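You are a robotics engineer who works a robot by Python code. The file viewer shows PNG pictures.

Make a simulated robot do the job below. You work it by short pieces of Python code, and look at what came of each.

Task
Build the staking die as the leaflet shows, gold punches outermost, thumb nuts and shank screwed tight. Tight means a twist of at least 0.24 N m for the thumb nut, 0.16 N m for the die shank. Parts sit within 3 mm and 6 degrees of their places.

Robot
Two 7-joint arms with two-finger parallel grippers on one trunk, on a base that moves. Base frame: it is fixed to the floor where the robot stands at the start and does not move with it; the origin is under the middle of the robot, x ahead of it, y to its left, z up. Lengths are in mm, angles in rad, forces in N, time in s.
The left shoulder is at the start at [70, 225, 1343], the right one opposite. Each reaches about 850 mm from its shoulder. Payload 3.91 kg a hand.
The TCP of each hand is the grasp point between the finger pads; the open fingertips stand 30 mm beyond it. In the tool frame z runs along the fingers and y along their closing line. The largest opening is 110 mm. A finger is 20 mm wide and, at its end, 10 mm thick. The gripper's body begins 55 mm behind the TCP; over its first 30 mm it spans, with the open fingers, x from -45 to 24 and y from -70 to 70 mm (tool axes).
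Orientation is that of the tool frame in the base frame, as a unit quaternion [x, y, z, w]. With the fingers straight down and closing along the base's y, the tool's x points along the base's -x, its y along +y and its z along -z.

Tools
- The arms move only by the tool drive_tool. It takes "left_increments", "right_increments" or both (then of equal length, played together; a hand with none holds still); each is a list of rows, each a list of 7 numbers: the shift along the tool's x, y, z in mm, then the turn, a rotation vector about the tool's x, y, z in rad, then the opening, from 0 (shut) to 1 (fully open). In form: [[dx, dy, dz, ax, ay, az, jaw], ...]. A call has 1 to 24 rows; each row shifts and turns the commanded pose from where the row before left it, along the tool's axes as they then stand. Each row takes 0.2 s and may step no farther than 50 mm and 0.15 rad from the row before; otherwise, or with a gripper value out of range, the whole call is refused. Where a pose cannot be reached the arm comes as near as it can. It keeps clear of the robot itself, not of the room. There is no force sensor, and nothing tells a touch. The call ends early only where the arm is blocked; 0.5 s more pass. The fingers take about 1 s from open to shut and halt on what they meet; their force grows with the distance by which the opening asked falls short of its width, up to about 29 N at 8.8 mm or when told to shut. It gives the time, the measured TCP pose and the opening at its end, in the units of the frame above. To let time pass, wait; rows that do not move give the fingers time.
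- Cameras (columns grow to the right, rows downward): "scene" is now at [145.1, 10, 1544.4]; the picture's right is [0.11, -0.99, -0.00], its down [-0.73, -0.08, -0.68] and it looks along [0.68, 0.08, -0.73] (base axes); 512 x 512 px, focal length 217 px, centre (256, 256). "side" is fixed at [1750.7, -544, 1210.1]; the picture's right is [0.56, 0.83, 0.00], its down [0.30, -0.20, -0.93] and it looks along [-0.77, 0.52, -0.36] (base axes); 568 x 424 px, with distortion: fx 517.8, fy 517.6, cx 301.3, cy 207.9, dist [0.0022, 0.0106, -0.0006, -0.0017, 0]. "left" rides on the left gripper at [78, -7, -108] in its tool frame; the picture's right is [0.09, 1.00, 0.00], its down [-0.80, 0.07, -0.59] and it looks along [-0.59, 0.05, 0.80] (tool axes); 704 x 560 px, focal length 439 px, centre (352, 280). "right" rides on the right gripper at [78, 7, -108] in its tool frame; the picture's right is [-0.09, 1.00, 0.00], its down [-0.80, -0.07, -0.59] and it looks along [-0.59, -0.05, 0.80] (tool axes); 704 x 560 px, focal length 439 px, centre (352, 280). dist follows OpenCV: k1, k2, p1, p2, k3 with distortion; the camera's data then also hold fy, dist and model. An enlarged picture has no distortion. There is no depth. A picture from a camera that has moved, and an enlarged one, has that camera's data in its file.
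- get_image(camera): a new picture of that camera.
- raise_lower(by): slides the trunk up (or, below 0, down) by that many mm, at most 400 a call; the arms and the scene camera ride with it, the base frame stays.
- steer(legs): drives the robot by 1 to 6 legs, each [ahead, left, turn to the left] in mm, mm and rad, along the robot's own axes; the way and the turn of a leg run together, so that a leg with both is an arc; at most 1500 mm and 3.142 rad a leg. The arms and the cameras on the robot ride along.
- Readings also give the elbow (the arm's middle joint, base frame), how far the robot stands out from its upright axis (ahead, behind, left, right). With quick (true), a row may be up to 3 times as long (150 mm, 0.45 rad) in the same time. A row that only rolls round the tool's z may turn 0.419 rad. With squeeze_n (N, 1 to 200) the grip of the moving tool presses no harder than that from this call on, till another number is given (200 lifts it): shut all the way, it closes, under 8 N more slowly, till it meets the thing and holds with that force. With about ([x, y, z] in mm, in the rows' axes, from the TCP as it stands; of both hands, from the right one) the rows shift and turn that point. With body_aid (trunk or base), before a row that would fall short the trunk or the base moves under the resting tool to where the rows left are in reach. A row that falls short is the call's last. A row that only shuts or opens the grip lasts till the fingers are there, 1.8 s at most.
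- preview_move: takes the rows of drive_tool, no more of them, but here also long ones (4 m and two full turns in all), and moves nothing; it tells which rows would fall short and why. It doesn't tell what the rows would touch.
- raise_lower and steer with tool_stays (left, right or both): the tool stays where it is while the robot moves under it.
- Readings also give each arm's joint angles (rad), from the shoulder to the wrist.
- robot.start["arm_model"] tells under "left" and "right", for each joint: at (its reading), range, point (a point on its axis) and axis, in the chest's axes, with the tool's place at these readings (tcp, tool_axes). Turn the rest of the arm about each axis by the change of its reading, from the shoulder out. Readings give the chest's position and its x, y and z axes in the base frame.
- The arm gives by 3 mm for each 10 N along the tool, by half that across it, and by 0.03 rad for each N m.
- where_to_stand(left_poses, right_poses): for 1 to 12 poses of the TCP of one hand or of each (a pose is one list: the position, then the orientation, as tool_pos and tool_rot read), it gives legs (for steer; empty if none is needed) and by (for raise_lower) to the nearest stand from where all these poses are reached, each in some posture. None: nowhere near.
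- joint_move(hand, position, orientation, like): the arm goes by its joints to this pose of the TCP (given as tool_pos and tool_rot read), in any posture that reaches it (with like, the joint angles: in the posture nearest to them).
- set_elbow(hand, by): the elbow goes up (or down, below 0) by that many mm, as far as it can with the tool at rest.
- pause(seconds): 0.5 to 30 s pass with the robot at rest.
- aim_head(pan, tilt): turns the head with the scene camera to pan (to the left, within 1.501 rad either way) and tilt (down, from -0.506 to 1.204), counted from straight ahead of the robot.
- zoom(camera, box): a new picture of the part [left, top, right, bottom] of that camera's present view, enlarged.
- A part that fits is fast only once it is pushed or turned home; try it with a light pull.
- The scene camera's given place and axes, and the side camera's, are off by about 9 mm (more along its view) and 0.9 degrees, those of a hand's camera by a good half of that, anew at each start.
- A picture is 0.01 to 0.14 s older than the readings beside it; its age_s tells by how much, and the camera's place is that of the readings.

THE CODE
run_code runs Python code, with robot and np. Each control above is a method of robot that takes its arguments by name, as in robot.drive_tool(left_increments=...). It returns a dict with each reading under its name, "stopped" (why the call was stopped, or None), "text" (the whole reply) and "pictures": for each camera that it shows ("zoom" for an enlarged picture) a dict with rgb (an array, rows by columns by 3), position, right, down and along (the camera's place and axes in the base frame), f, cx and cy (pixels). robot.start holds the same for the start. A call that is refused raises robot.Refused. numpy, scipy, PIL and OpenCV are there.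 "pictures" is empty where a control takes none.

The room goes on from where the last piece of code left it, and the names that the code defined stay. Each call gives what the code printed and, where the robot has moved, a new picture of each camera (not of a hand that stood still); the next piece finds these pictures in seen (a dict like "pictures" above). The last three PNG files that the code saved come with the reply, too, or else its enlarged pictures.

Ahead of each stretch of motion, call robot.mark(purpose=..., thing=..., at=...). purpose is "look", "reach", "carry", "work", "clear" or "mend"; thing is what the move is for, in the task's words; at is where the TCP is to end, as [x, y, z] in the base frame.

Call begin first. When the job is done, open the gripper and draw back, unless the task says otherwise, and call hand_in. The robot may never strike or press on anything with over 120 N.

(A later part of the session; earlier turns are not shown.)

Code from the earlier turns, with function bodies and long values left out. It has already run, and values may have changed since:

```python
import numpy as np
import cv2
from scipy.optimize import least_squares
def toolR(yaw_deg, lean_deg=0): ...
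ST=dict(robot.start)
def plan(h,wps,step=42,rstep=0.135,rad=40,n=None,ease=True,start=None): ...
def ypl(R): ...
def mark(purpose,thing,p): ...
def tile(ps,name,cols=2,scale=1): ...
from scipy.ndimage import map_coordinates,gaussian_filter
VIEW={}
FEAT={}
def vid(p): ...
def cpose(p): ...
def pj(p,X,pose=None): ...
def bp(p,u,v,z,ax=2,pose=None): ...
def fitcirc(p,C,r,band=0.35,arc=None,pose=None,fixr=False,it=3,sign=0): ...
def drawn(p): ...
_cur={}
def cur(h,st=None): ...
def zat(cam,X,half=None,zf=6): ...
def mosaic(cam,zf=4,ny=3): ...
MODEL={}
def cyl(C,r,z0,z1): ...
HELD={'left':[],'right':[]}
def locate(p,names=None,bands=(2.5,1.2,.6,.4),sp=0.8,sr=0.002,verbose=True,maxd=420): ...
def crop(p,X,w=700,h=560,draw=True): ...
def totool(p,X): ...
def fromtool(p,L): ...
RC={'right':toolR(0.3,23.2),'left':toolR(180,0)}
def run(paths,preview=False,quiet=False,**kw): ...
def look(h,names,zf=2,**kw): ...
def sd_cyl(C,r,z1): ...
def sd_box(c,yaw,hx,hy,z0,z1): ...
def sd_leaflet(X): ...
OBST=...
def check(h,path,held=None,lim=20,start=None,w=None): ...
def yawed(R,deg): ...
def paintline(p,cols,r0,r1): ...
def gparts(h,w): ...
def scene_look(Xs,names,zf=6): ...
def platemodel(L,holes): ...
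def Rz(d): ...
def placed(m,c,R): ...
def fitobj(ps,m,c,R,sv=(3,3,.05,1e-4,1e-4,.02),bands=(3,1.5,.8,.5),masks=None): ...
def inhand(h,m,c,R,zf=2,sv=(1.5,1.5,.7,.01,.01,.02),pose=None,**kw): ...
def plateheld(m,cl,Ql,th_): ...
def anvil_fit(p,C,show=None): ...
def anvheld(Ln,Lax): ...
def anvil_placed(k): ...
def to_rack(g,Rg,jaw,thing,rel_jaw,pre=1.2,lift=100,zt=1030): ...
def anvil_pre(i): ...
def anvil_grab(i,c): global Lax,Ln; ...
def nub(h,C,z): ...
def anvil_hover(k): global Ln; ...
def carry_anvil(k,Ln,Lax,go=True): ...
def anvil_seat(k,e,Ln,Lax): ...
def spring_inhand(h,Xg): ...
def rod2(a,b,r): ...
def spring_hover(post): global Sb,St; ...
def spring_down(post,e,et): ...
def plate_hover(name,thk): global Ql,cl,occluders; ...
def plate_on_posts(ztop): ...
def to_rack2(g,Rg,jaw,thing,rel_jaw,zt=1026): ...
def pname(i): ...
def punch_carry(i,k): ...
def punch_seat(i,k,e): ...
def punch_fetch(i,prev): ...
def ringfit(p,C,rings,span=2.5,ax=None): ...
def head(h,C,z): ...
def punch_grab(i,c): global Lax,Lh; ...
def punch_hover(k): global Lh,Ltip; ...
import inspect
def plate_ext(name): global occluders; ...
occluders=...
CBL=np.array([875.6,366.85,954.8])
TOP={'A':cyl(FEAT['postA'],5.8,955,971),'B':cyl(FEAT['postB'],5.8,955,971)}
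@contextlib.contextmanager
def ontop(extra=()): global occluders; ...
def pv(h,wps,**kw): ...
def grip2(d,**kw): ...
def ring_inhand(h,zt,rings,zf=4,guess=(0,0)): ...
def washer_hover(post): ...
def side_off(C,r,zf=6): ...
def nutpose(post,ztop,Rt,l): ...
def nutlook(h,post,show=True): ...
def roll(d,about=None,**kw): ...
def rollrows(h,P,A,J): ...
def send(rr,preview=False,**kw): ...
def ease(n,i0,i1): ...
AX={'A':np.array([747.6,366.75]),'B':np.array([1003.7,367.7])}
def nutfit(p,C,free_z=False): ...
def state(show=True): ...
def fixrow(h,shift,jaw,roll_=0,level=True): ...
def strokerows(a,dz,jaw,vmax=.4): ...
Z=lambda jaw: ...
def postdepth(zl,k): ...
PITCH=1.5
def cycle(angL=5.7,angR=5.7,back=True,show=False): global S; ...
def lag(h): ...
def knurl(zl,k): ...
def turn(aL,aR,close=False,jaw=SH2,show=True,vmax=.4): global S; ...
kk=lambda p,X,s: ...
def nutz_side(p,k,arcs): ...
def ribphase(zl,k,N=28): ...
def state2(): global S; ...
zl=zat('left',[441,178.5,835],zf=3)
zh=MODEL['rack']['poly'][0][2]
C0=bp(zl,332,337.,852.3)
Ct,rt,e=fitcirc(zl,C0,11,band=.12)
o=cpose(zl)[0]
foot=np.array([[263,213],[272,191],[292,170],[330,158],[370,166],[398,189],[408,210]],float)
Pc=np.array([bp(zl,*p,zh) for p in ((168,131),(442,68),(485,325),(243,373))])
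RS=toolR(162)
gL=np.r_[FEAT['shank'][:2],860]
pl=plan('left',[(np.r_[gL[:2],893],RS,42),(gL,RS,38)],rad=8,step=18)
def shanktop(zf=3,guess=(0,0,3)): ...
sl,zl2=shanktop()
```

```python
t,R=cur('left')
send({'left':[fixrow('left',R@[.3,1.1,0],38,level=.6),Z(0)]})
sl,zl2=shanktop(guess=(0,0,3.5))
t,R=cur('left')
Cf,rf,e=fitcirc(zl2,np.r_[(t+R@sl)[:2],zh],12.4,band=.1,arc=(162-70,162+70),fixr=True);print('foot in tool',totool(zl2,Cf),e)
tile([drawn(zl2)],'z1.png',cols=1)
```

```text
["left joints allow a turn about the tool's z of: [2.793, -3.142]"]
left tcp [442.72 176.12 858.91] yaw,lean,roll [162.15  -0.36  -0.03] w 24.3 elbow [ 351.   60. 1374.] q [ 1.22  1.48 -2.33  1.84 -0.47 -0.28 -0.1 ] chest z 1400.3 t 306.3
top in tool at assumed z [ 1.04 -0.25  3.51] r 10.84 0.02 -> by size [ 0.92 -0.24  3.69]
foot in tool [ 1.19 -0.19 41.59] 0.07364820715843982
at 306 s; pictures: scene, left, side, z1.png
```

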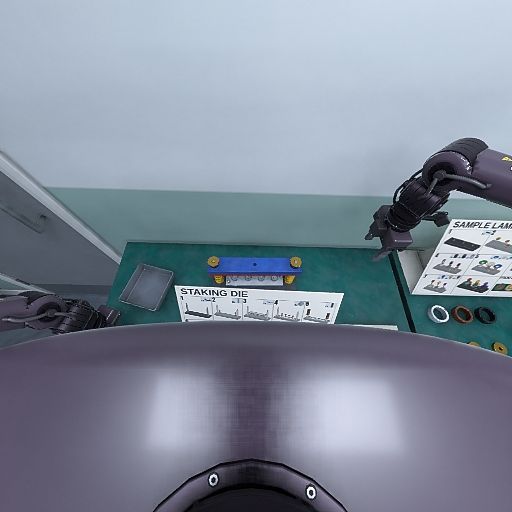

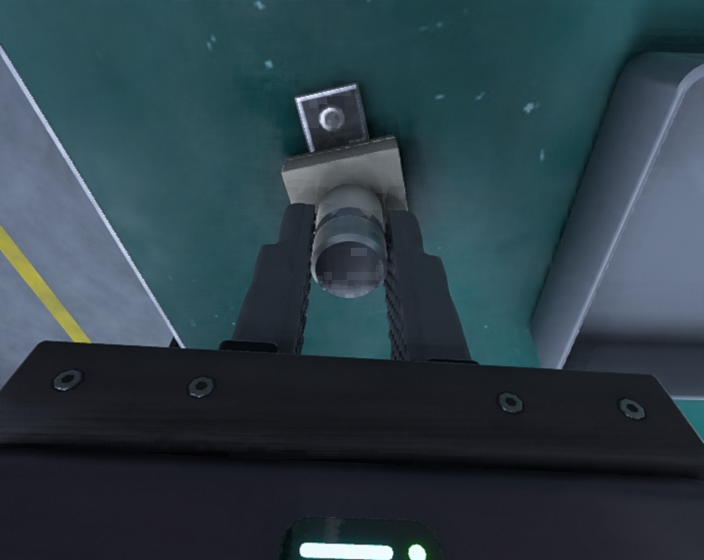

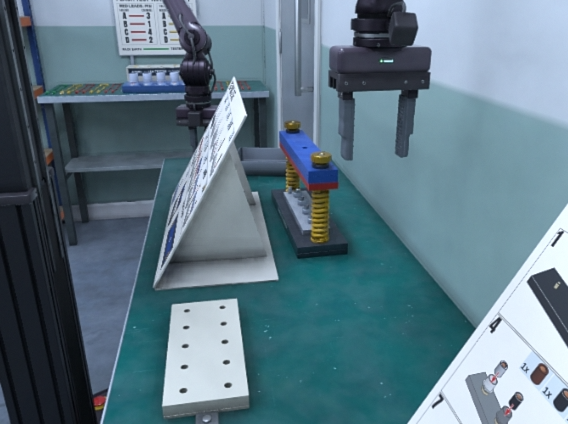

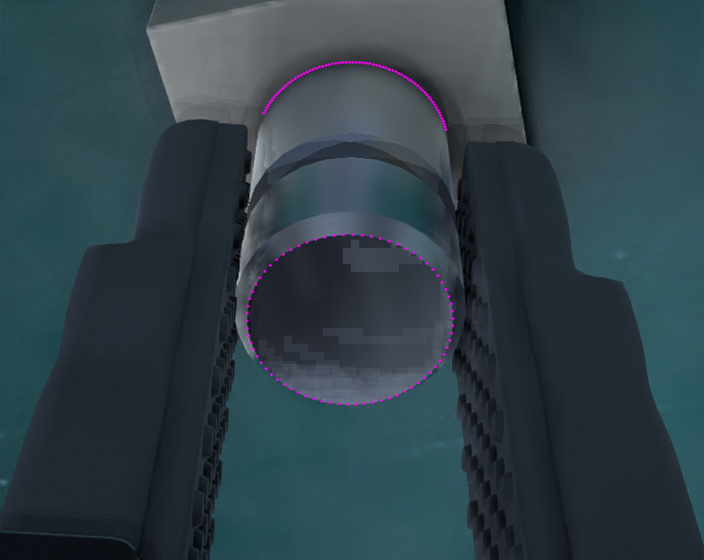

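```python
sl=np.array([.95,-.22,3.6]);OBST.pop('shank');OBST['holder']=sd_box([439.7,176],0,22,22,799,817.5)
HELD['left']=[sl+cyl([0,0],13,0,39),sl+cyl([0,0],5.5,39,56)]
hh=np.vstack([sl+cyl([0,0],13,0,39),sl+cyl([0,0],5,39,56)])
t,R=cur('left');RL=toolR(257)
hC=np.r_[CBL[:2],954.8+5+56]-RL@sl
pl=plan('left',[(t+[0,0,12],None,0),(t+[0,0,70],toolR(166),0),(np.array([570,355,1058]),toolR(205),0),(hC+[-12,0,38],toolR(254),0),(hC,RL,0)],rad=[1,32,90,26],step=42,rstep=.145)
for a in pl: print(a[0].round(),round(ypl(a[1])[0]))
check('left',pl,held=hh,w=25,lim=50)
r=run({'left':pl},preview=True)
```

```text
[443. 176. 881.] 163
[445. 179. 920.] 166
[461. 201. 947.] 172
[480. 229. 967.] 178
[500. 257. 987.] -176
[ 520.  285. 1007.] -170
[ 542.  312. 1027.] -164
[ 570.  334. 1042.] -157
[ 605.  350. 1053.] -150
[ 643.  358. 1057.] -143
[ 683.  360. 1058.] -136
[ 723.  362. 1058.] -130
[ 762.  363. 1058.] -123
[ 802.  365. 1058.] -116
[ 841.  367. 1057.] -110
[ 870.  368. 1036.] -104
[ 876.  368. 1019.] -103
17 rows; near: held-holder -7.8@0, held-blue 5.0@16, held-table 7.0@0, fing-holder 18.7@0, held-nutA 21.3@12, held-postA 22.5@12, held-red 26.5@16, fing-blue 34.6@16, fing-table 36.5@0, held-washA 38.0@12
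17 rows: every row is in reach
at 306 s; pictures: scene, side
```

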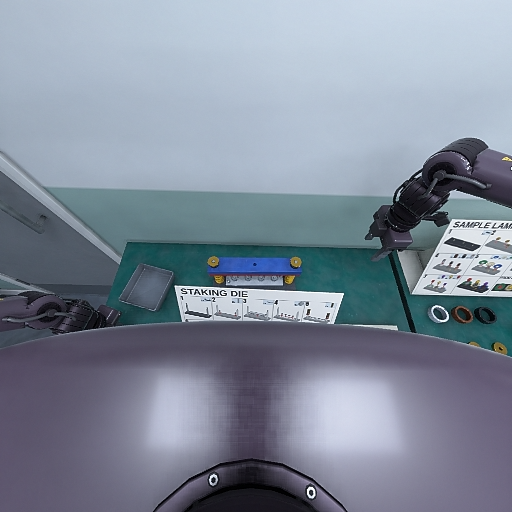

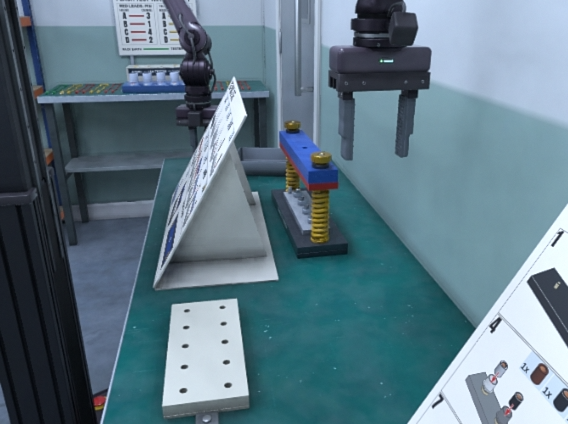

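```python
t,R=cur('left')
pl2=[(t+[0,0,7],R,0),(t+[0,0,22],R,0)]+pl[1:]
mark('carry','die shank',hC)
run({'left':pl2});print([l for l in ST['text'].split('\n') if 'allow' in l])
TOP['nA']=cyl(np.r_[AX['A'],0],18.5,954,977.5);TOP['nB']=cyl(np.r_[AX['B'],0],18.5,954,977.5)
with ontop():
    mp=look('left',['blue'],bands=(3,1.5,.8,.5))
sl2,zl2=shanktop(guess=sl)
zs=zat('side',np.r_[CBL[:2],975],zf=6);za=zat('scene',np.r_[CBL[:2],965],zf=6)
tile([drawn(mp)],'z1.png',cols=1,scale=.7);tile([drawn(zl2),zs,za],'z2.png',cols=3,scale=.9)
```

```text
left tcp [ 872.27  369.59 1021.14] yaw,lean,roll [-103.03    0.12   -0.17] w 24.2 elbow [ 602.  321. 1387.] q [ 1.57  0.2  -1.92  1.66 -1.22 -0.04  2.8 ] chest z 1393.0 t 311.0
   off target [-3.33  1.77  1.74]
["left joints allow a turn about the tool's z of: [6.109, -0.175]"]
locate d [-0.03 -0.45  0.4 ] [ 0.31  1.24 -1.38] sd [0.31 0.32 0.32] {'blue.c0': (12, -0.05), 'blue.e0': (94, 0.08), 'blue.e2': (60, 0.04)}
  located tcp [ 872.24  369.15 1021.54] [-103.11    0.12   -0.09]
top in tool at assumed z [ 0.85 -0.22  3.6 ] r 10.9 0.021 -> by size [ 1.12 -0.23  3.22]
at 311 s; pictures: scene, left, side, z1.png, z2.png
```

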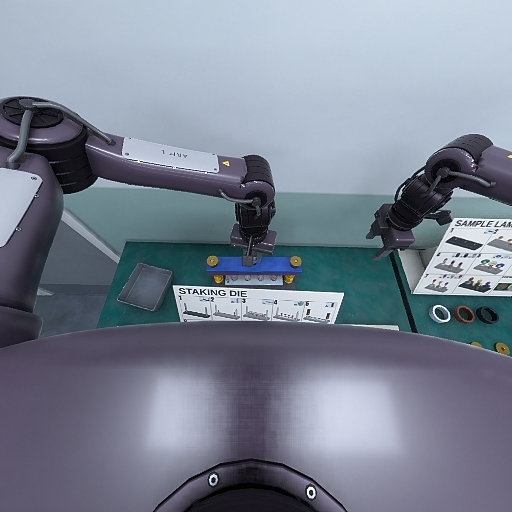

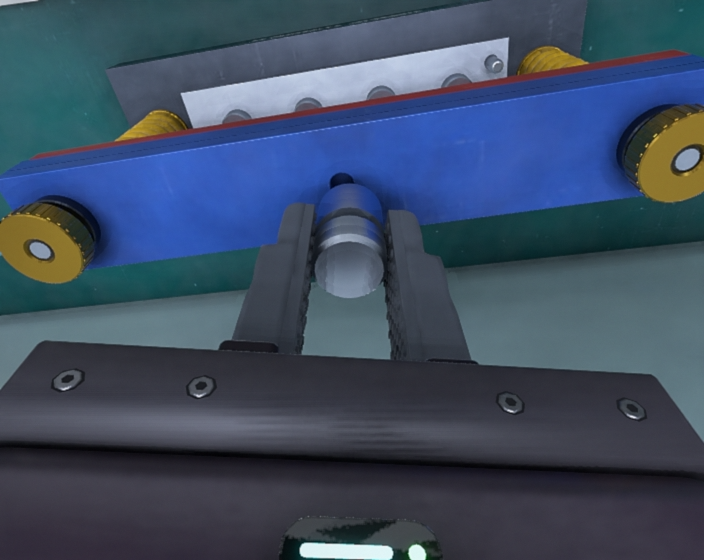

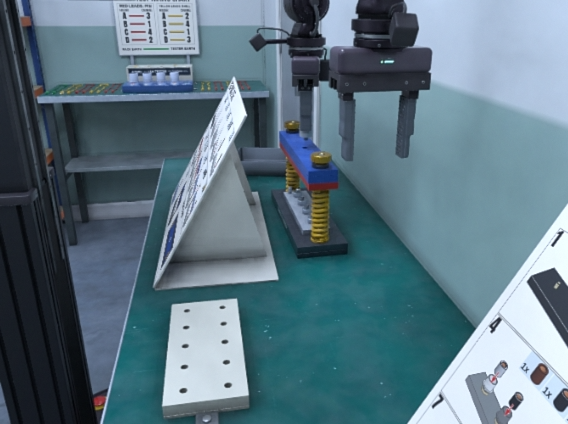

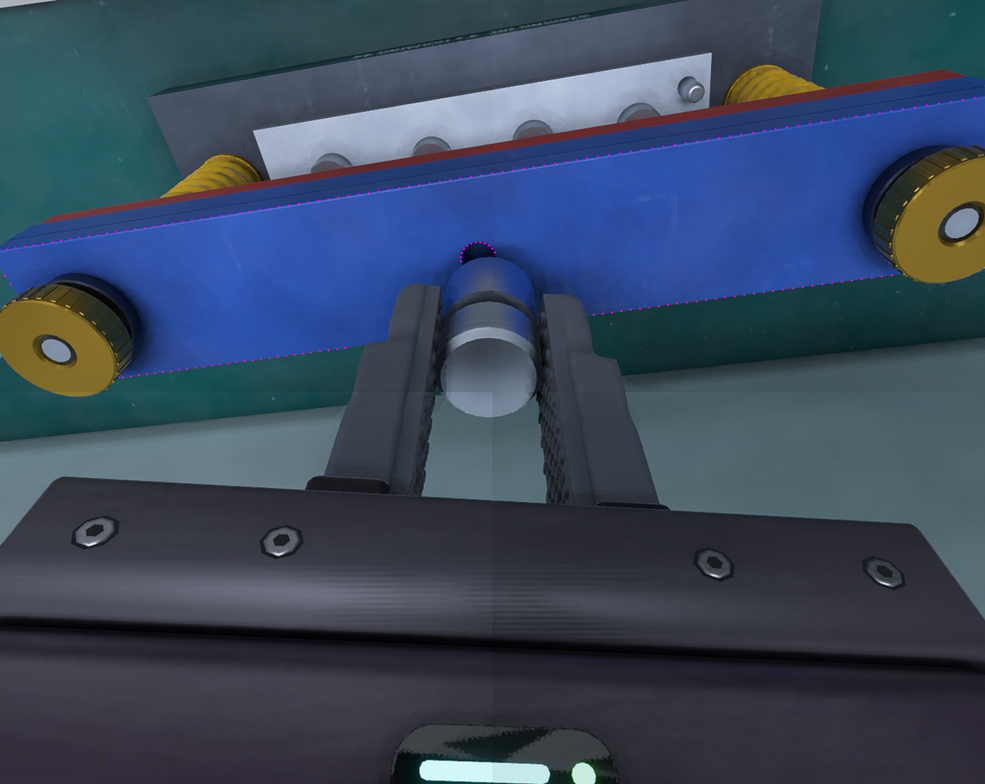

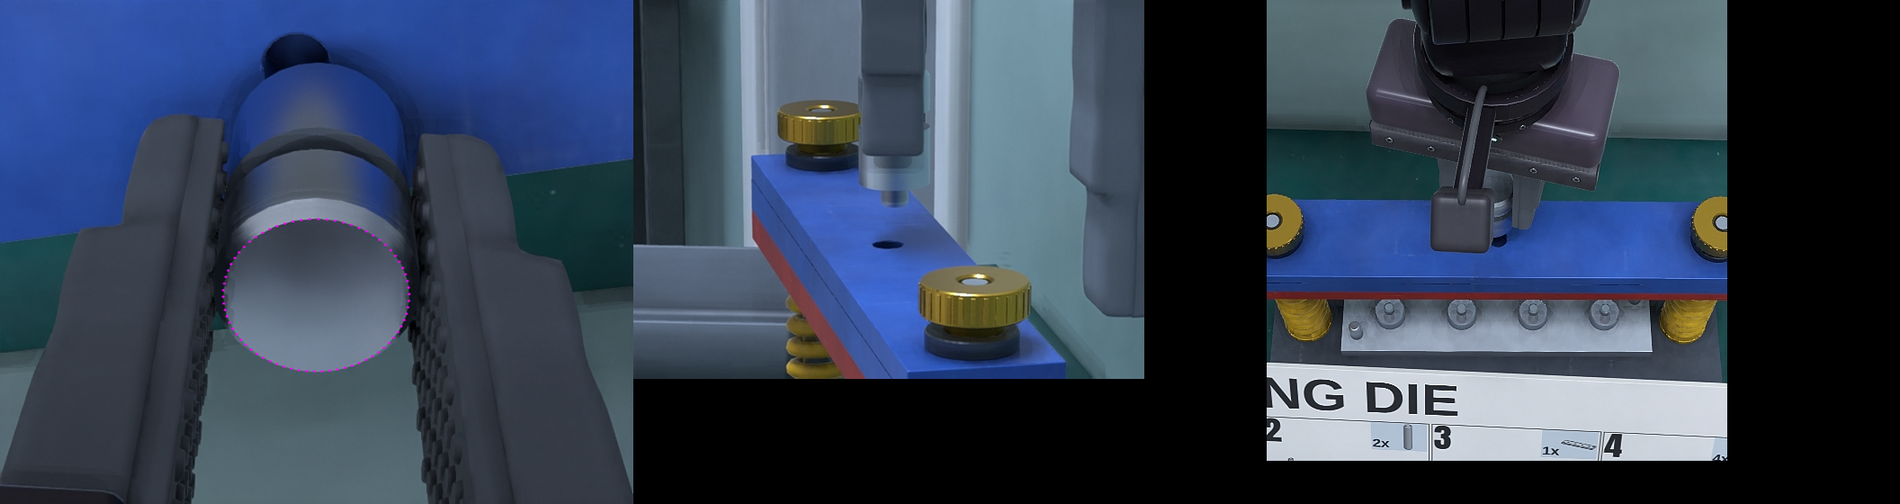

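```python
t,R=cur('left');foot=t+R@np.array([1.0,-.2,42.0]);print('foot',foot,foot[:2]-CBL[:2])
zl4=zat('left',t+R@np.array([1,0,45.]),zf=6)
Cf,rf,e=fitcirc(zl4,foot,12.4,band=.08,arc=(257-65,257+65),fixr=True);print('foot in tool',totool(zl4,Cf),e)
Hc,rh,e=fitcirc(zl4,CBL,5.4,band=.2,arc=(257-80,257+80),fixr=True);print('hole',Hc-CBL,e,'foot-hole',Cf-Hc)
zs['_dr']=[];Hs,rh,e=fitcirc(zs,CBL,5.4,band=.25,fixr=True);print('hole in side',Hs-CBL)
a=np.linspace(0,6.283,40);off=np.r_[(Hs-CBL)[:2],0]
for r_,dz in ((12.5,0),(5,-6.5),(4,-7.5)): zs['_dr'].append(pj(zs,foot+off+np.c_[r_*np.cos(a),r_*np.sin(a),0*a+dz])[::2])
b=crop(zs,foot-[0,0,8],140,140);raw=dict(zs);raw['_dr']=[];b0=crop(raw,foot-[0,0,8],140,140)
up=lambda x:cv2.resize(x,(600,600),interpolation=cv2.INTER_CUBIC)
tile([up(b0),up(b),drawn(zl4)[:560,50:650]],'z1.png',cols=3)
print(pj(zs,foot+off+[0,0,-5]),pj(zs,foot+off+[0,1,-5]),pj(zs,foot-[0,0,8]))
y=int(pj(zs,foot+off+[0,0,-6])[1]);x=int(pj(zs,foot+off+[0,0,-6])[0]);print(x,zs['rgb'][y,x-22:x+23].astype(int).tolist())
```

```text
foot [872.29 368.2  979.54] [-3.31  1.35]
foot in tool [ 1.02 -0.14 42.  ] 0.02941183445715989
hole [-0.04 -0.09  0.  ] 0.01987620516799904 foot-hole [-3.32  1.43 24.74]
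hole in side [-0.96  0.07  0.  ]
[285.25 208.67] [288.33 208.52] [285.63 218.66]
285 [[65, 94, 174], [65, 92, 170], [64, 91, 167], [68, 94, 168], [70, 97, 167], [76, 102, 170], [83, 109, 175], [84, 110, 173], [86, 111, 172], [90, 115, 172], [91, 115, 168], [97, 118, 163], [98, 117, 151], [104, 121, 146], [102, 119, 141], [100, 116, 139], [96, 112, 136], [92, 110, 133], [88, 106, 129], [88, 105, 130], [88, 105, 131], [82, 100, 128], [79, 97, 126], [76, 95, 126], [72, 91, 126], [70, 90, 127], [68, 89, 128], [66, 89, 128], [65, 88, 128], [65, 88, 129], [66, 89, 129], [66, 90, 128], [66, 91, 127], [66, 92, 126], [67, 92, 126], [69, 94, 128], [70, 96, 128], [72, 99, 130], [73, 100, 129], [74, 101, 128], [75, 103, 130], [80, 108, 140], [80, 109, 149], [78, 106, 148], [89, 114, 151]]
at 311 s; pictures: z1.png
```

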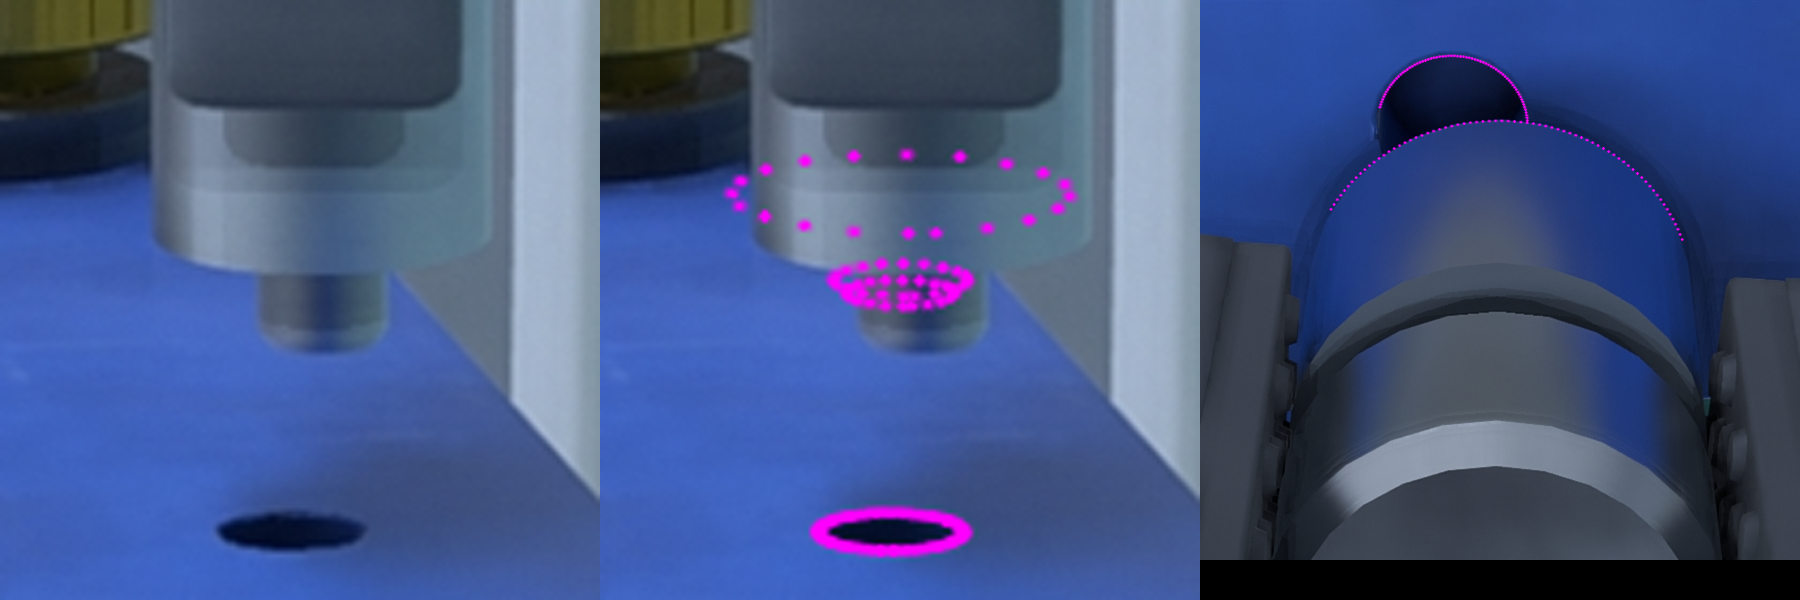

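```python
ftl=np.array([-.55,-.1,45.0]);t,R=cur('left');RL=toolR(256.9)
AX['C']=CBL[:2]+[-.04,-.09]
f0=t+R@ftl;print(f0)
HELD['left']=[np.array([-.5,-.15,5.5])+cyl([0,0],13.2,0,39.5)]
pl=[(np.r_[AX['C']+(f0[:2]-AX['C'])*w,z]-RL@ftl,RL,0) for w,z in ((.3,973.5),(0,968),(0,964.5),(0,962),(0,959.8))]
mark('carry','die shank',pl[-1][0])
run({'left':pl})
def shankstate(show=True):
    with ontop():
        mp=mosaic('left',2,2);locate(mp,['blue'],bands=(1.5,1,.7,.5),verbose=False)
    t,R=cur('left');zs=zat('side',np.r_[CBL[:2],975],zf=6);zl=zat('left',t+R@np.array([0,0,18.]),zf=3)
    print('tcp-axis',t[:2]-AX['C'],'z',round(t[2],2),'ypl',ypl(R),'cmd',ypl(RC['left']),'j7',ST['left_joint angles'][6],'w',ST['left_gripper_width'])
    if show:
        raw=dict(zs);raw['_dr']=[]
        tile([cv2.resize(crop(raw,np.r_[CBL[:2],972],200,200),(560,560),interpolation=cv2.INTER_CUBIC),zl],'z1.png',cols=2)
    return t,R,zs,zl
t,R,zs,zl=shankstate();print('foot',t+R@ftl,'commanded 959.8')
```

```text
[872.55 369.74 976.54]
left tcp [ 876.51  366.28 1004.96] yaw,lean,roll [-103.17    0.2    -0.09] w 24.2 elbow [ 613.  321. 1377.] q [ 1.53  0.18 -1.93  1.64 -1.2  -0.07  2.8 ] chest z 1393.1 t 312.3
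   off target [1.17 0.03 0.16]
tcp-axis [ 0.95 -0.53] z 1006.25 ypl [-103.17    0.27   -0.06] cmd [-102.94    0.05    0.02] j7 2.798 w 24.2
foot [876.83 366.93 961.25] commanded 959.8
at 312 s; pictures: scene, left, side, z1.png
```

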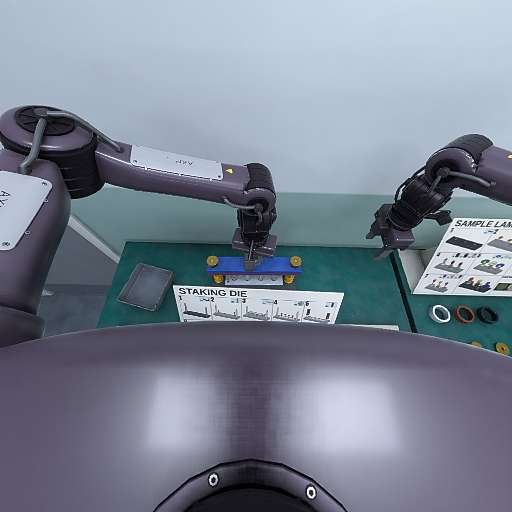

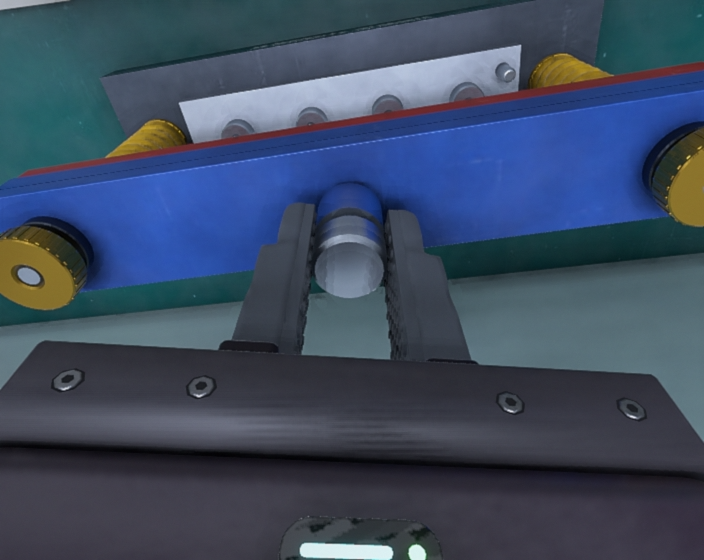

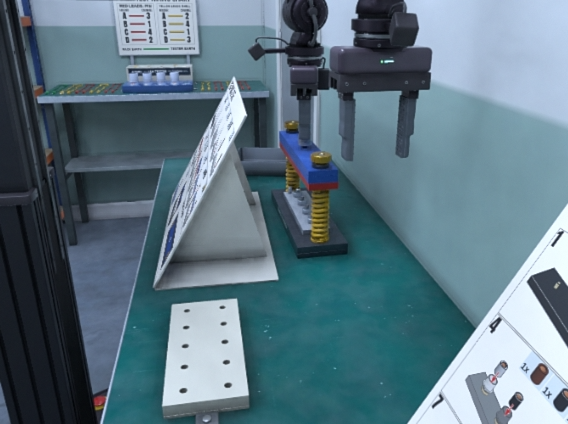

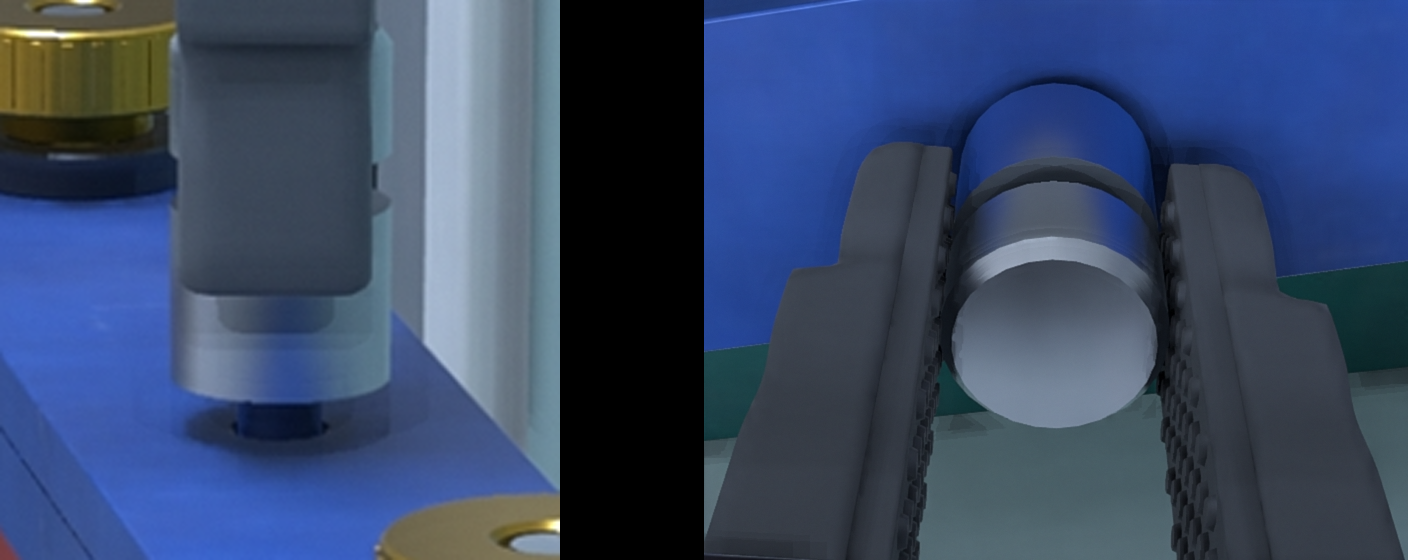

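```python
MODEL['nuts']={'circ':[(np.array([747.3,366.5,976.45]),6.15),(np.array([1003.7,367.75,976.45]),6.15)]}
TOPs={k:v for k,v in TOP.items()}
def shankstate(show=True):
    global occluders
    mp=mosaic('left',2,2)
    with ontop(): locate(mp,['blue'],bands=(1.5,1,.7),verbose=False)
    offs=[]
    for k,c in (('A',MODEL['nuts']['circ'][0][0]),('B',MODEL['nuts']['circ'][1][0])):
        uv=pj(mp,c);H,W=mp['rgb'].shape[:2]
        if 45<uv[0]<W-45 and 45<uv[1]<H*.55:
            cc,q=ringfit(mp,c,[(6.15,0,(0,360)),(4.0,-.9,(0,360))],span=2.5);offs.append(cc[0]-c[0])
    if offs: VIEW[vid(mp)]['d'][0]-=np.mean(offs)
    t,R=cur('left');zs=zat('side',np.r_[CBL[:2],975],zf=6);zl=zat('left',t+R@np.array([0,0,18.]),zf=3)
    C=fromtool(zl,np.array([0,0,t[2]-SZ-39.5]));c,q=ringfit(zl,C,[(11.0,0,(0,360))],span=2.5);l=totool(zl,c)
    print('nuts',np.round(offs,2),'tcp-axis',t[:2]-AX['C'],'z',round(t[2],2),'ypl',ypl(R),'lag',round(lag('left'),2),'top in tool',l,'top-axis',c[:2]-AX['C'],'j7',ST['left_joint angles'][6],'w',ST['left_gripper_width'])
    if show:
        raw=dict(zs);raw['_dr']=[]
        tile([cv2.resize(crop(raw,np.r_[CBL[:2],972],200,200),(560,560),interpolation=cv2.INTER_CUBIC),drawn(zl)],'z1.png',cols=2)
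    return t,R,l,zs,zl
SZ=961.0
t,R,l,zs,zl=shankstate(False)
check('left',[(t-[0,0,6],yawed(R,-a),34/110) for a in range(0,330,15)],lim=60)
sh=np.r_[np.clip(AX['C']-t[:2],-.8,.8),0]
RR_={'left':[fixrow('left',sh,0,level=.5)]+strokerows(5.7,1.2,0)}
r=send(RR_,preview=True)
if 'every row' in r['text']:
    mark('work','die shank',np.r_[AX['C'],1004.6])
    send(RR_);SZ-=1.36
    t,R,l,zs,zl=shankstate()
```

```text
nuts [1.81] tcp-axis [-0.86 -0.55] z 1006.28 ypl [-103.17    0.27   -0.06] lag -0.22 top in tool [-0.95 -0.03  5.78] top-axis [-0.6   0.39] j7 2.798 w 24.2
22 rows; near: fing-blue 15.4@0, fing-red 36.9@0, cam-leaflet 42.4@1, body-leaflet 51.0@19
17 rows: every row is in reach
["left joints allow a turn about the tool's z of: [0.524, -5.934]"]
left tcp [ 876.21  366.74 1004.65] yaw,lean,roll [-69.59   0.26  -0.01] w 24.2 elbow [ 680.  310. 1477.] q [ 1.91 -0.06 -2.39  1.72 -0.7   0.22 -2.62] chest z 1391.9 t 316.1
nuts [] tcp-axis [ 0.5  -0.48] z 1005.25 ypl [-69.46   0.24  -0.07] lag 0.07 top in tool [-0.92 -0.01  6.11] top-axis [0.19 0.42] j7 -2.615 w 24.2
at 316 s; pictures: scene, left, side, z1.png
```

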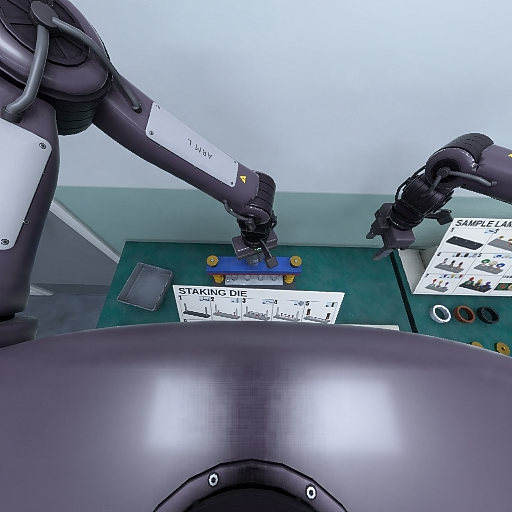

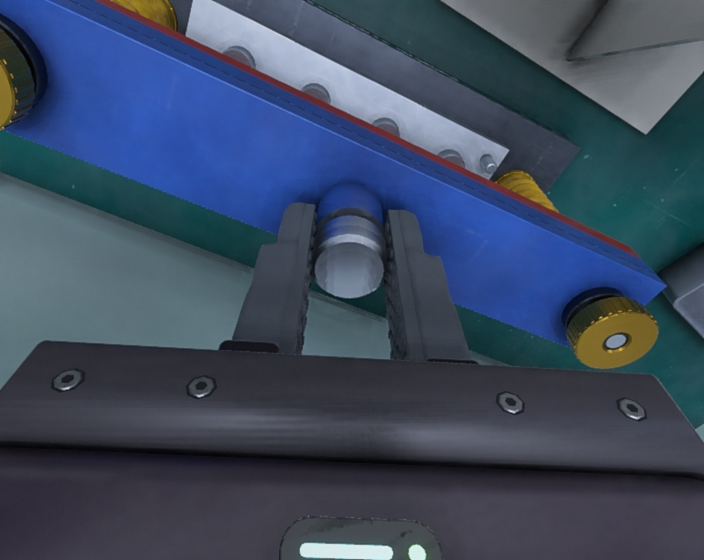

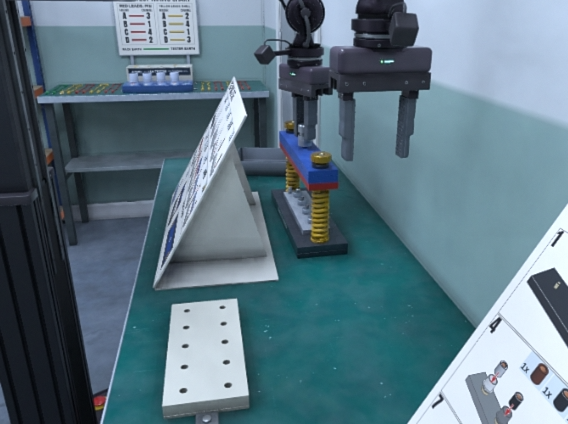

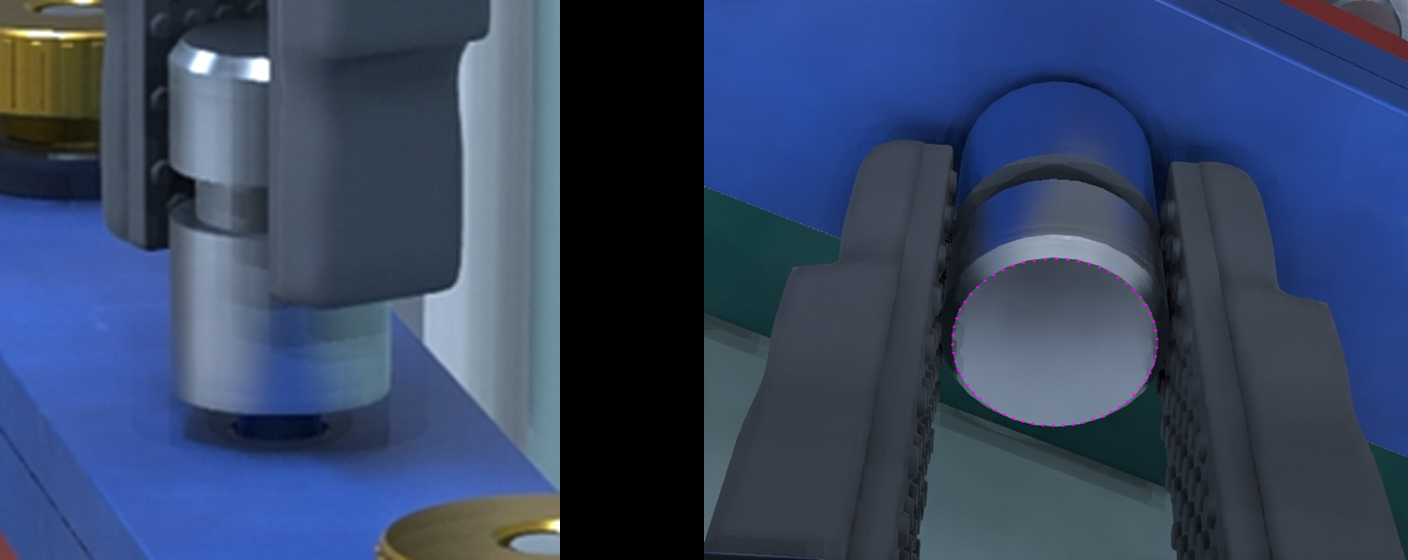

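```python
OPS=35;SHS=12
def footz(zs):
    G=np.sqrt(np.sum([np.gradient(gaussian_filter(np.sqrt(zs['rgb'].astype(float)+2),(.8,.8,0)),axis=i)**2 for i in (0,1)],0).sum(2))
    a=np.radians(np.arange(-70,50,2.));zz=np.arange(953,963,.05)
    s=[map_coordinates(G,pj(zs,np.c_[AX['C'][0]-.9+12.5*np.cos(a),AX['C'][1]+12.5*np.sin(a),0*a+z]).T[::-1]-.5,order=1).mean() for z in zz]
    return round(float(zz[np.argmax(s)]),2)
print('foot z',footz(zs),SZ)
def shank_cycle(ang=5.7,show=False):
    global SZ
    r=send({'left':[Z(OPS)]+strokerows(-5.7,0,OPS)})
    if r['stopped']: return False
    t,R,l,zs,zl=shankstate(False)
    if np.hypot(l[0],l[1])>2.4: print('far off',l);return False
    pre=[fixrow('left',R@[l[0],l[1],0],OPS,level=0)] if np.hypot(l[0],l[1])>.7 else []
    r=send({'left':pre+[Z(SHS)]+strokerows(ang,float(np.clip(ang*PITCH/6.283+(l[2]-5)*.5,0,2)),SHS)})
    if r['stopped']: return False
    SZ-=ang*PITCH/6.283
    t,R,l,zs,zl=shankstate(show);fz=footz(zs);print('foot z',fz,'model',round(SZ,2));return abs(fz-SZ)<.8
mark('work','die shank',np.r_[AX['C'],1000])
for i in range(3):
    ok=shank_cycle(show=True)
    if not ok: break
```

```text
foot z 959.6 959.64
["left joints allow a turn about the tool's z of: [6.109, -0.349]"]
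left tcp [ 877.57  366.69 1004.47] yaw,lean,roll [-102.67   -0.19    0.21] w 35.4 elbow [ 604.  318. 1347.] q [ 1.44  0.2  -1.82  1.6  -1.3  -0.14  2.76] chest z 1392.0 t 320.4
nuts [1.08] tcp-axis [ 0.93 -0.75] z 1004.11 ypl [-102.64   -0.24    0.18] lag 0.31 top in tool [-0.89  1.9   4.97] top-axis [-0.75  0.52] j7 2.758 w 35.4
["left joints allow a turn about the tool's z of: [0.524, -5.934]"]
left tcp [ 876.33  367.31 1002.08] yaw,lean,roll [-69.73  -0.03   0.17] w 24.0 elbow [ 672.  313. 1469.] q [ 1.87 -0.04 -2.36  1.7  -0.75  0.2  -2.65] chest z 1392.7 t 324.7
nuts [] tcp-axis [0.5  0.41] z 1003.13 ypl [-69.66  -0.01   0.12] lag -0.13 top in tool [-0.05 -0.03  5.35] top-axis [0.51 0.46] j7 -2.653 w 24.0
foot z 958.3 model 958.28
["left joints allow a turn about the tool's z of: [6.109, -0.349]"]
left tcp [ 876.19  367.27 1001.63] yaw,lean,roll [-102.92   -0.2    -0.03] w 34.9 elbow [ 602.  315. 1337.] q [ 1.4   0.21 -1.78  1.59 -1.32 -0.17  2.73] chest z 1392.7 t 328.9
nuts [1.45] tcp-axis [-0.82  0.25] z 1002.74 ypl [-102.92   -0.15   -0.01] lag 0.03 top in tool [-0.25 -0.26  4.96] top-axis [-0.51  0.43] j7 2.728 w 34.9
["left joints allow a turn about the tool's z of: [0.524, -5.934]"]
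left tcp [ 876.53  366.   1000.7 ] yaw,lean,roll [-69.69   0.14   0.1 ] w 24.2 elbow [ 673.  313. 1464.] q [ 1.87 -0.04 -2.37  1.7  -0.74  0.2  -2.65] chest z 1392.7 t 333.2
nuts [] tcp-axis [ 0.58 -0.02] z 1001.48 ypl [-69.63   0.19   0.07] lag -0.1 top in tool [-0.48 -0.01  5.06] top-axis [0.41 0.45] j7 -2.646 w 24.2
foot z 957.0 model 956.92
["left joints allow a turn about the tool's z of: [6.109, -0.349]"]
left tcp [ 875.97  366.71 1000.61] yaw,lean,roll [-102.87   -0.09    0.22] w 35.4 elbow [ 602.  317. 1337.] q [ 1.4   0.21 -1.78  1.59 -1.33 -0.18  2.73] chest z 1391.2 t 337.7
nuts [] tcp-axis [0.4 0.4] z 1000.92 ypl [-102.85   -0.05    0.23] lag 0.1 top in tool [-0.12 -0.4   4.5 ] top-axis [0.8  0.43] j7 2.726 w 35.4
["left joints allow a turn about the tool's z of: [0.524, -5.934]"]
left tcp [874.97 366.81 999.65] yaw,lean,roll [-69.48  -0.03  -0.04] w 24.7 elbow [ 672.  314. 1465.] q [ 1.86 -0.04 -2.36  1.7  -0.75  0.19 -2.65] chest z 1395.1 t 342.0
nuts [] tcp-axis [-0.13  0.4 ] z 1000.35 ypl [-69.49   0.01  -0.14] lag 0.04 top in tool [-0.05 -0.29  5.29] top-axis [0.13 0.55] j7 -2.653 w 24.7
foot z 954.4 model 955.56
at 342 s; pictures: scene, left, side, z1.png
```

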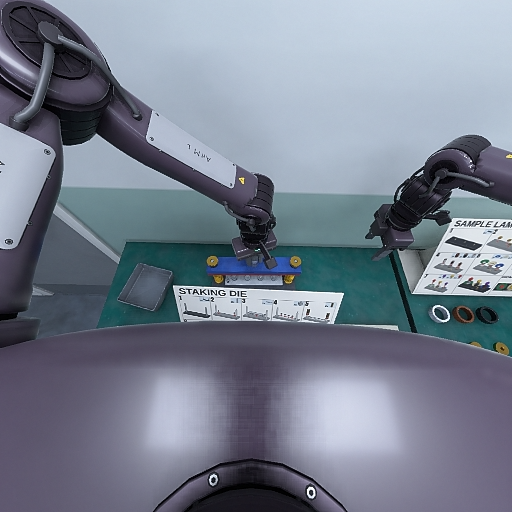

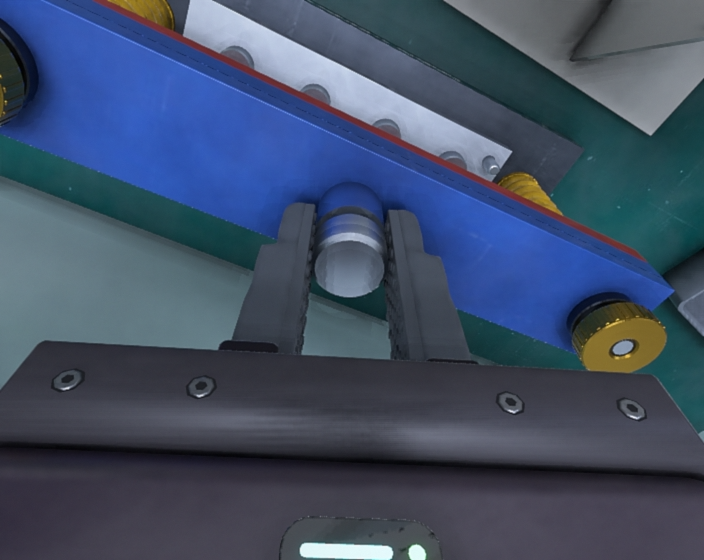

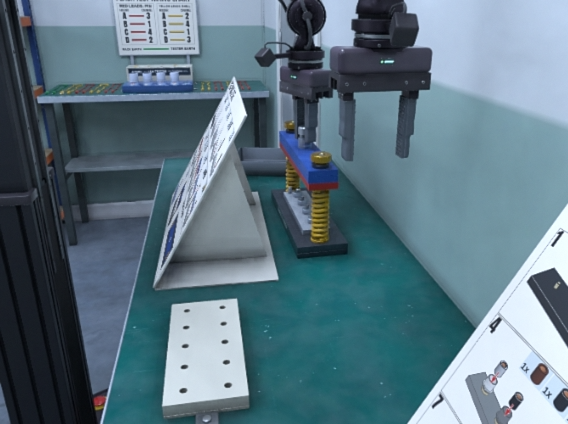

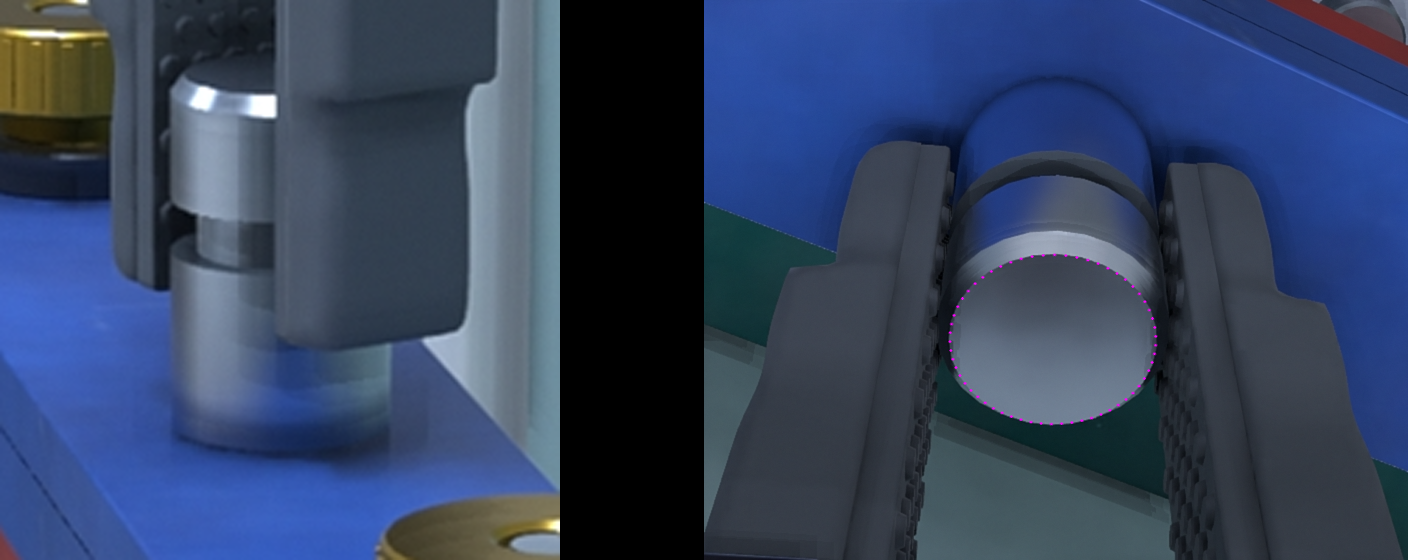

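```python
mark('work','die shank',np.r_[AX['C'],999.6])
r=send({'left':[Z(OPS)]+strokerows(-4.5,0,OPS)})
t,R,l,zs,zl=shankstate(False);lag0=lag('left')
zs_a=zat('side',np.r_[CBL[:2],975],zf=6)
assert np.hypot(l[0],l[1])<2.4
pre=[fixrow('left',R@[l[0],l[1],0],OPS,level=0)] if np.hypot(l[0],l[1])>.7 else []
j=SHS/110
r=send({'left':pre+[Z(SHS)]+strokerows(2.3,.7,SHS)+[[0,0,0,0,0,.13,j]]*4+[[0,0,0,0,0,.07,j]]})
SZ=954.85
print('lag by readings',lag('left'))
t,R,l,zs,zl=shankstate(True)
```

```text
["left joints allow a turn about the tool's z of: [4.887, -1.571]"]
left tcp [876.52 366.11 999.45] yaw,lean,roll [-171.43   -0.1    -0.06] w 35.3 elbow [ 603.  317. 1347.] q [ 1.44  0.2  -1.84  1.6  -1.28 -0.14  1.55] chest z 1393.4 t 345.7
nuts [] tcp-axis [ 0.96 -0.29] z 999.43 ypl [-171.44   -0.1    -0.04] lag 0.26 top in tool [-1.18 -0.86  4.38] top-axis [ 2.25 -0.97] j7 1.546 w 35.3
["left joints allow a turn about the tool's z of: [2.094, -4.363]"]
left tcp [877.23 366.79 999.9 ] yaw,lean,roll [22.88  0.37 -0.05] w 24.4 elbow [ 663.  317. 1450.] q [ 1.81  0.01 -2.29  1.68 -0.84  0.16 -1.09] chest z 1392.6 t 349.5
lag by readings 0.16373878153976892
nuts [] tcp-axis [ 1.68 -1.1 ] z 996.83 ypl [22.95  0.32 -0.05] lag 0.23 top in tool [ 0.32 -0.12  2.47] top-axis [ 1.92 -0.87] j7 -1.087 w 24.4
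at 349 s; pictures: scene, left, side, z1.png
```

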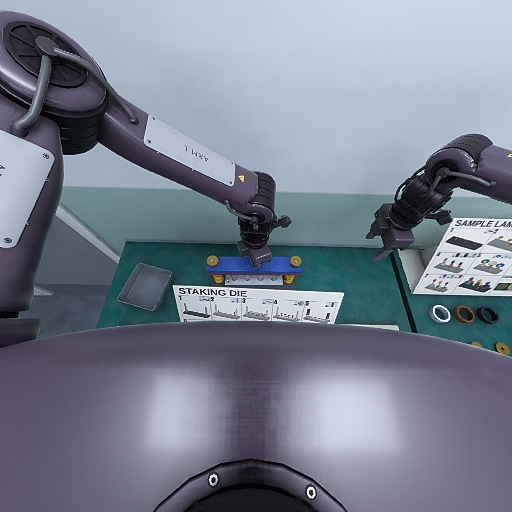

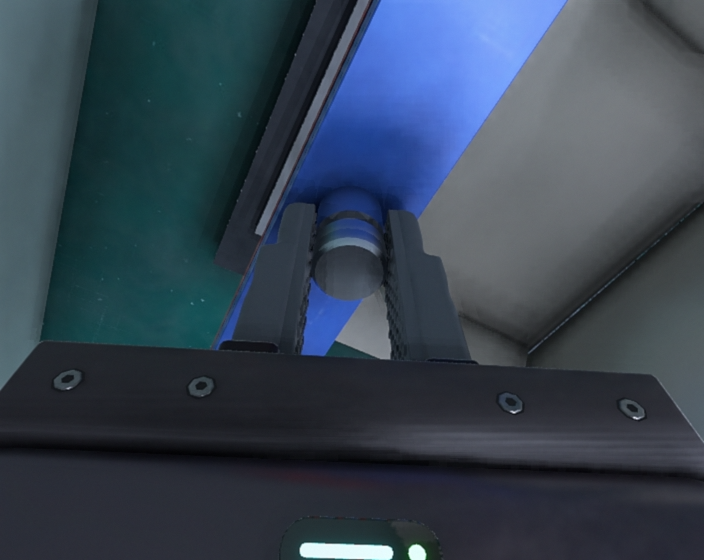

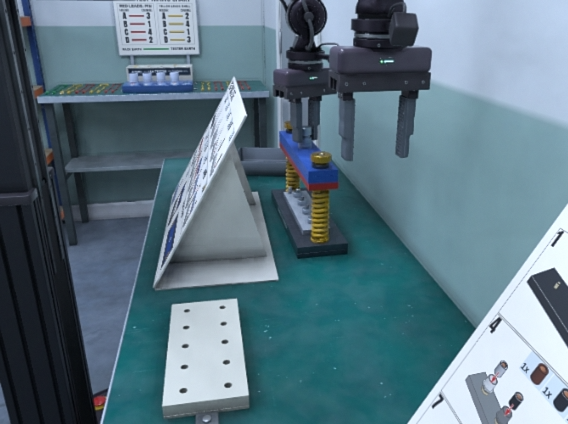

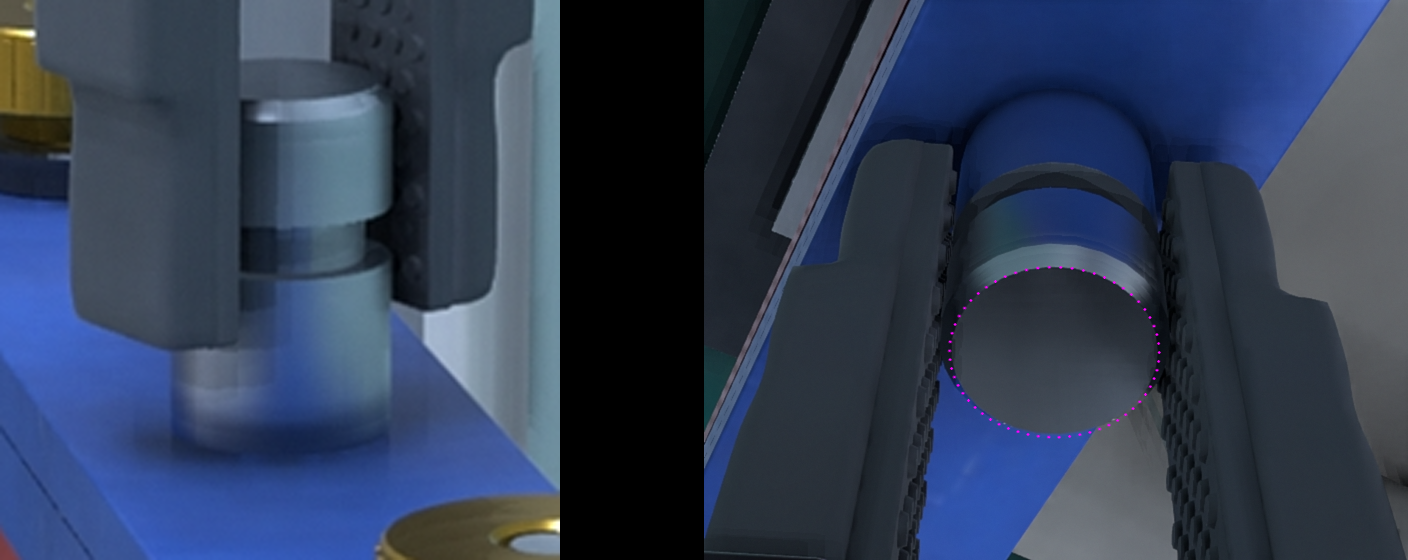

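```python
def shank_pics():
    t,R=cur('left');return zat('left',t+R@np.array([4,0,12.]),zf=6),zat('side',np.r_[CBL[:2],975],zf=6)
_cur.clear()
p0,s0=shank_pics();y0=ypl(cur('left')[1])[0];print('lag',lag('left'))
send({'left':[[0,0,0,0,0,a,j] for a in (.07,.13,.13,.13,.13,.06)]})
print('lag by readings',lag('left'))
p1,s1=shank_pics()
up=lambda p:cv2.resize(crop(p,np.r_[CBL[:2],972],200,200),(560,560),interpolation=cv2.INTER_CUBIC)
tile([p0,p1,up(s0),up(s1)],'z1.png',cols=2)
```

```text
lag 0.23149414519603298
["left joints allow a turn about the tool's z of: [1.396, -5.061]"]
left tcp [876.74 364.97 998.73] yaw,lean,roll [-13.59   0.02   0.05] w 24.5 elbow [ 662.  320. 1454.] q [ 1.82 -0.   -2.31  1.69 -0.81  0.17 -1.71] chest z 1392.0 t 350.9
lag by readings 0.9308789049615711
at 351 s; pictures: scene, left, side, z1.png
```

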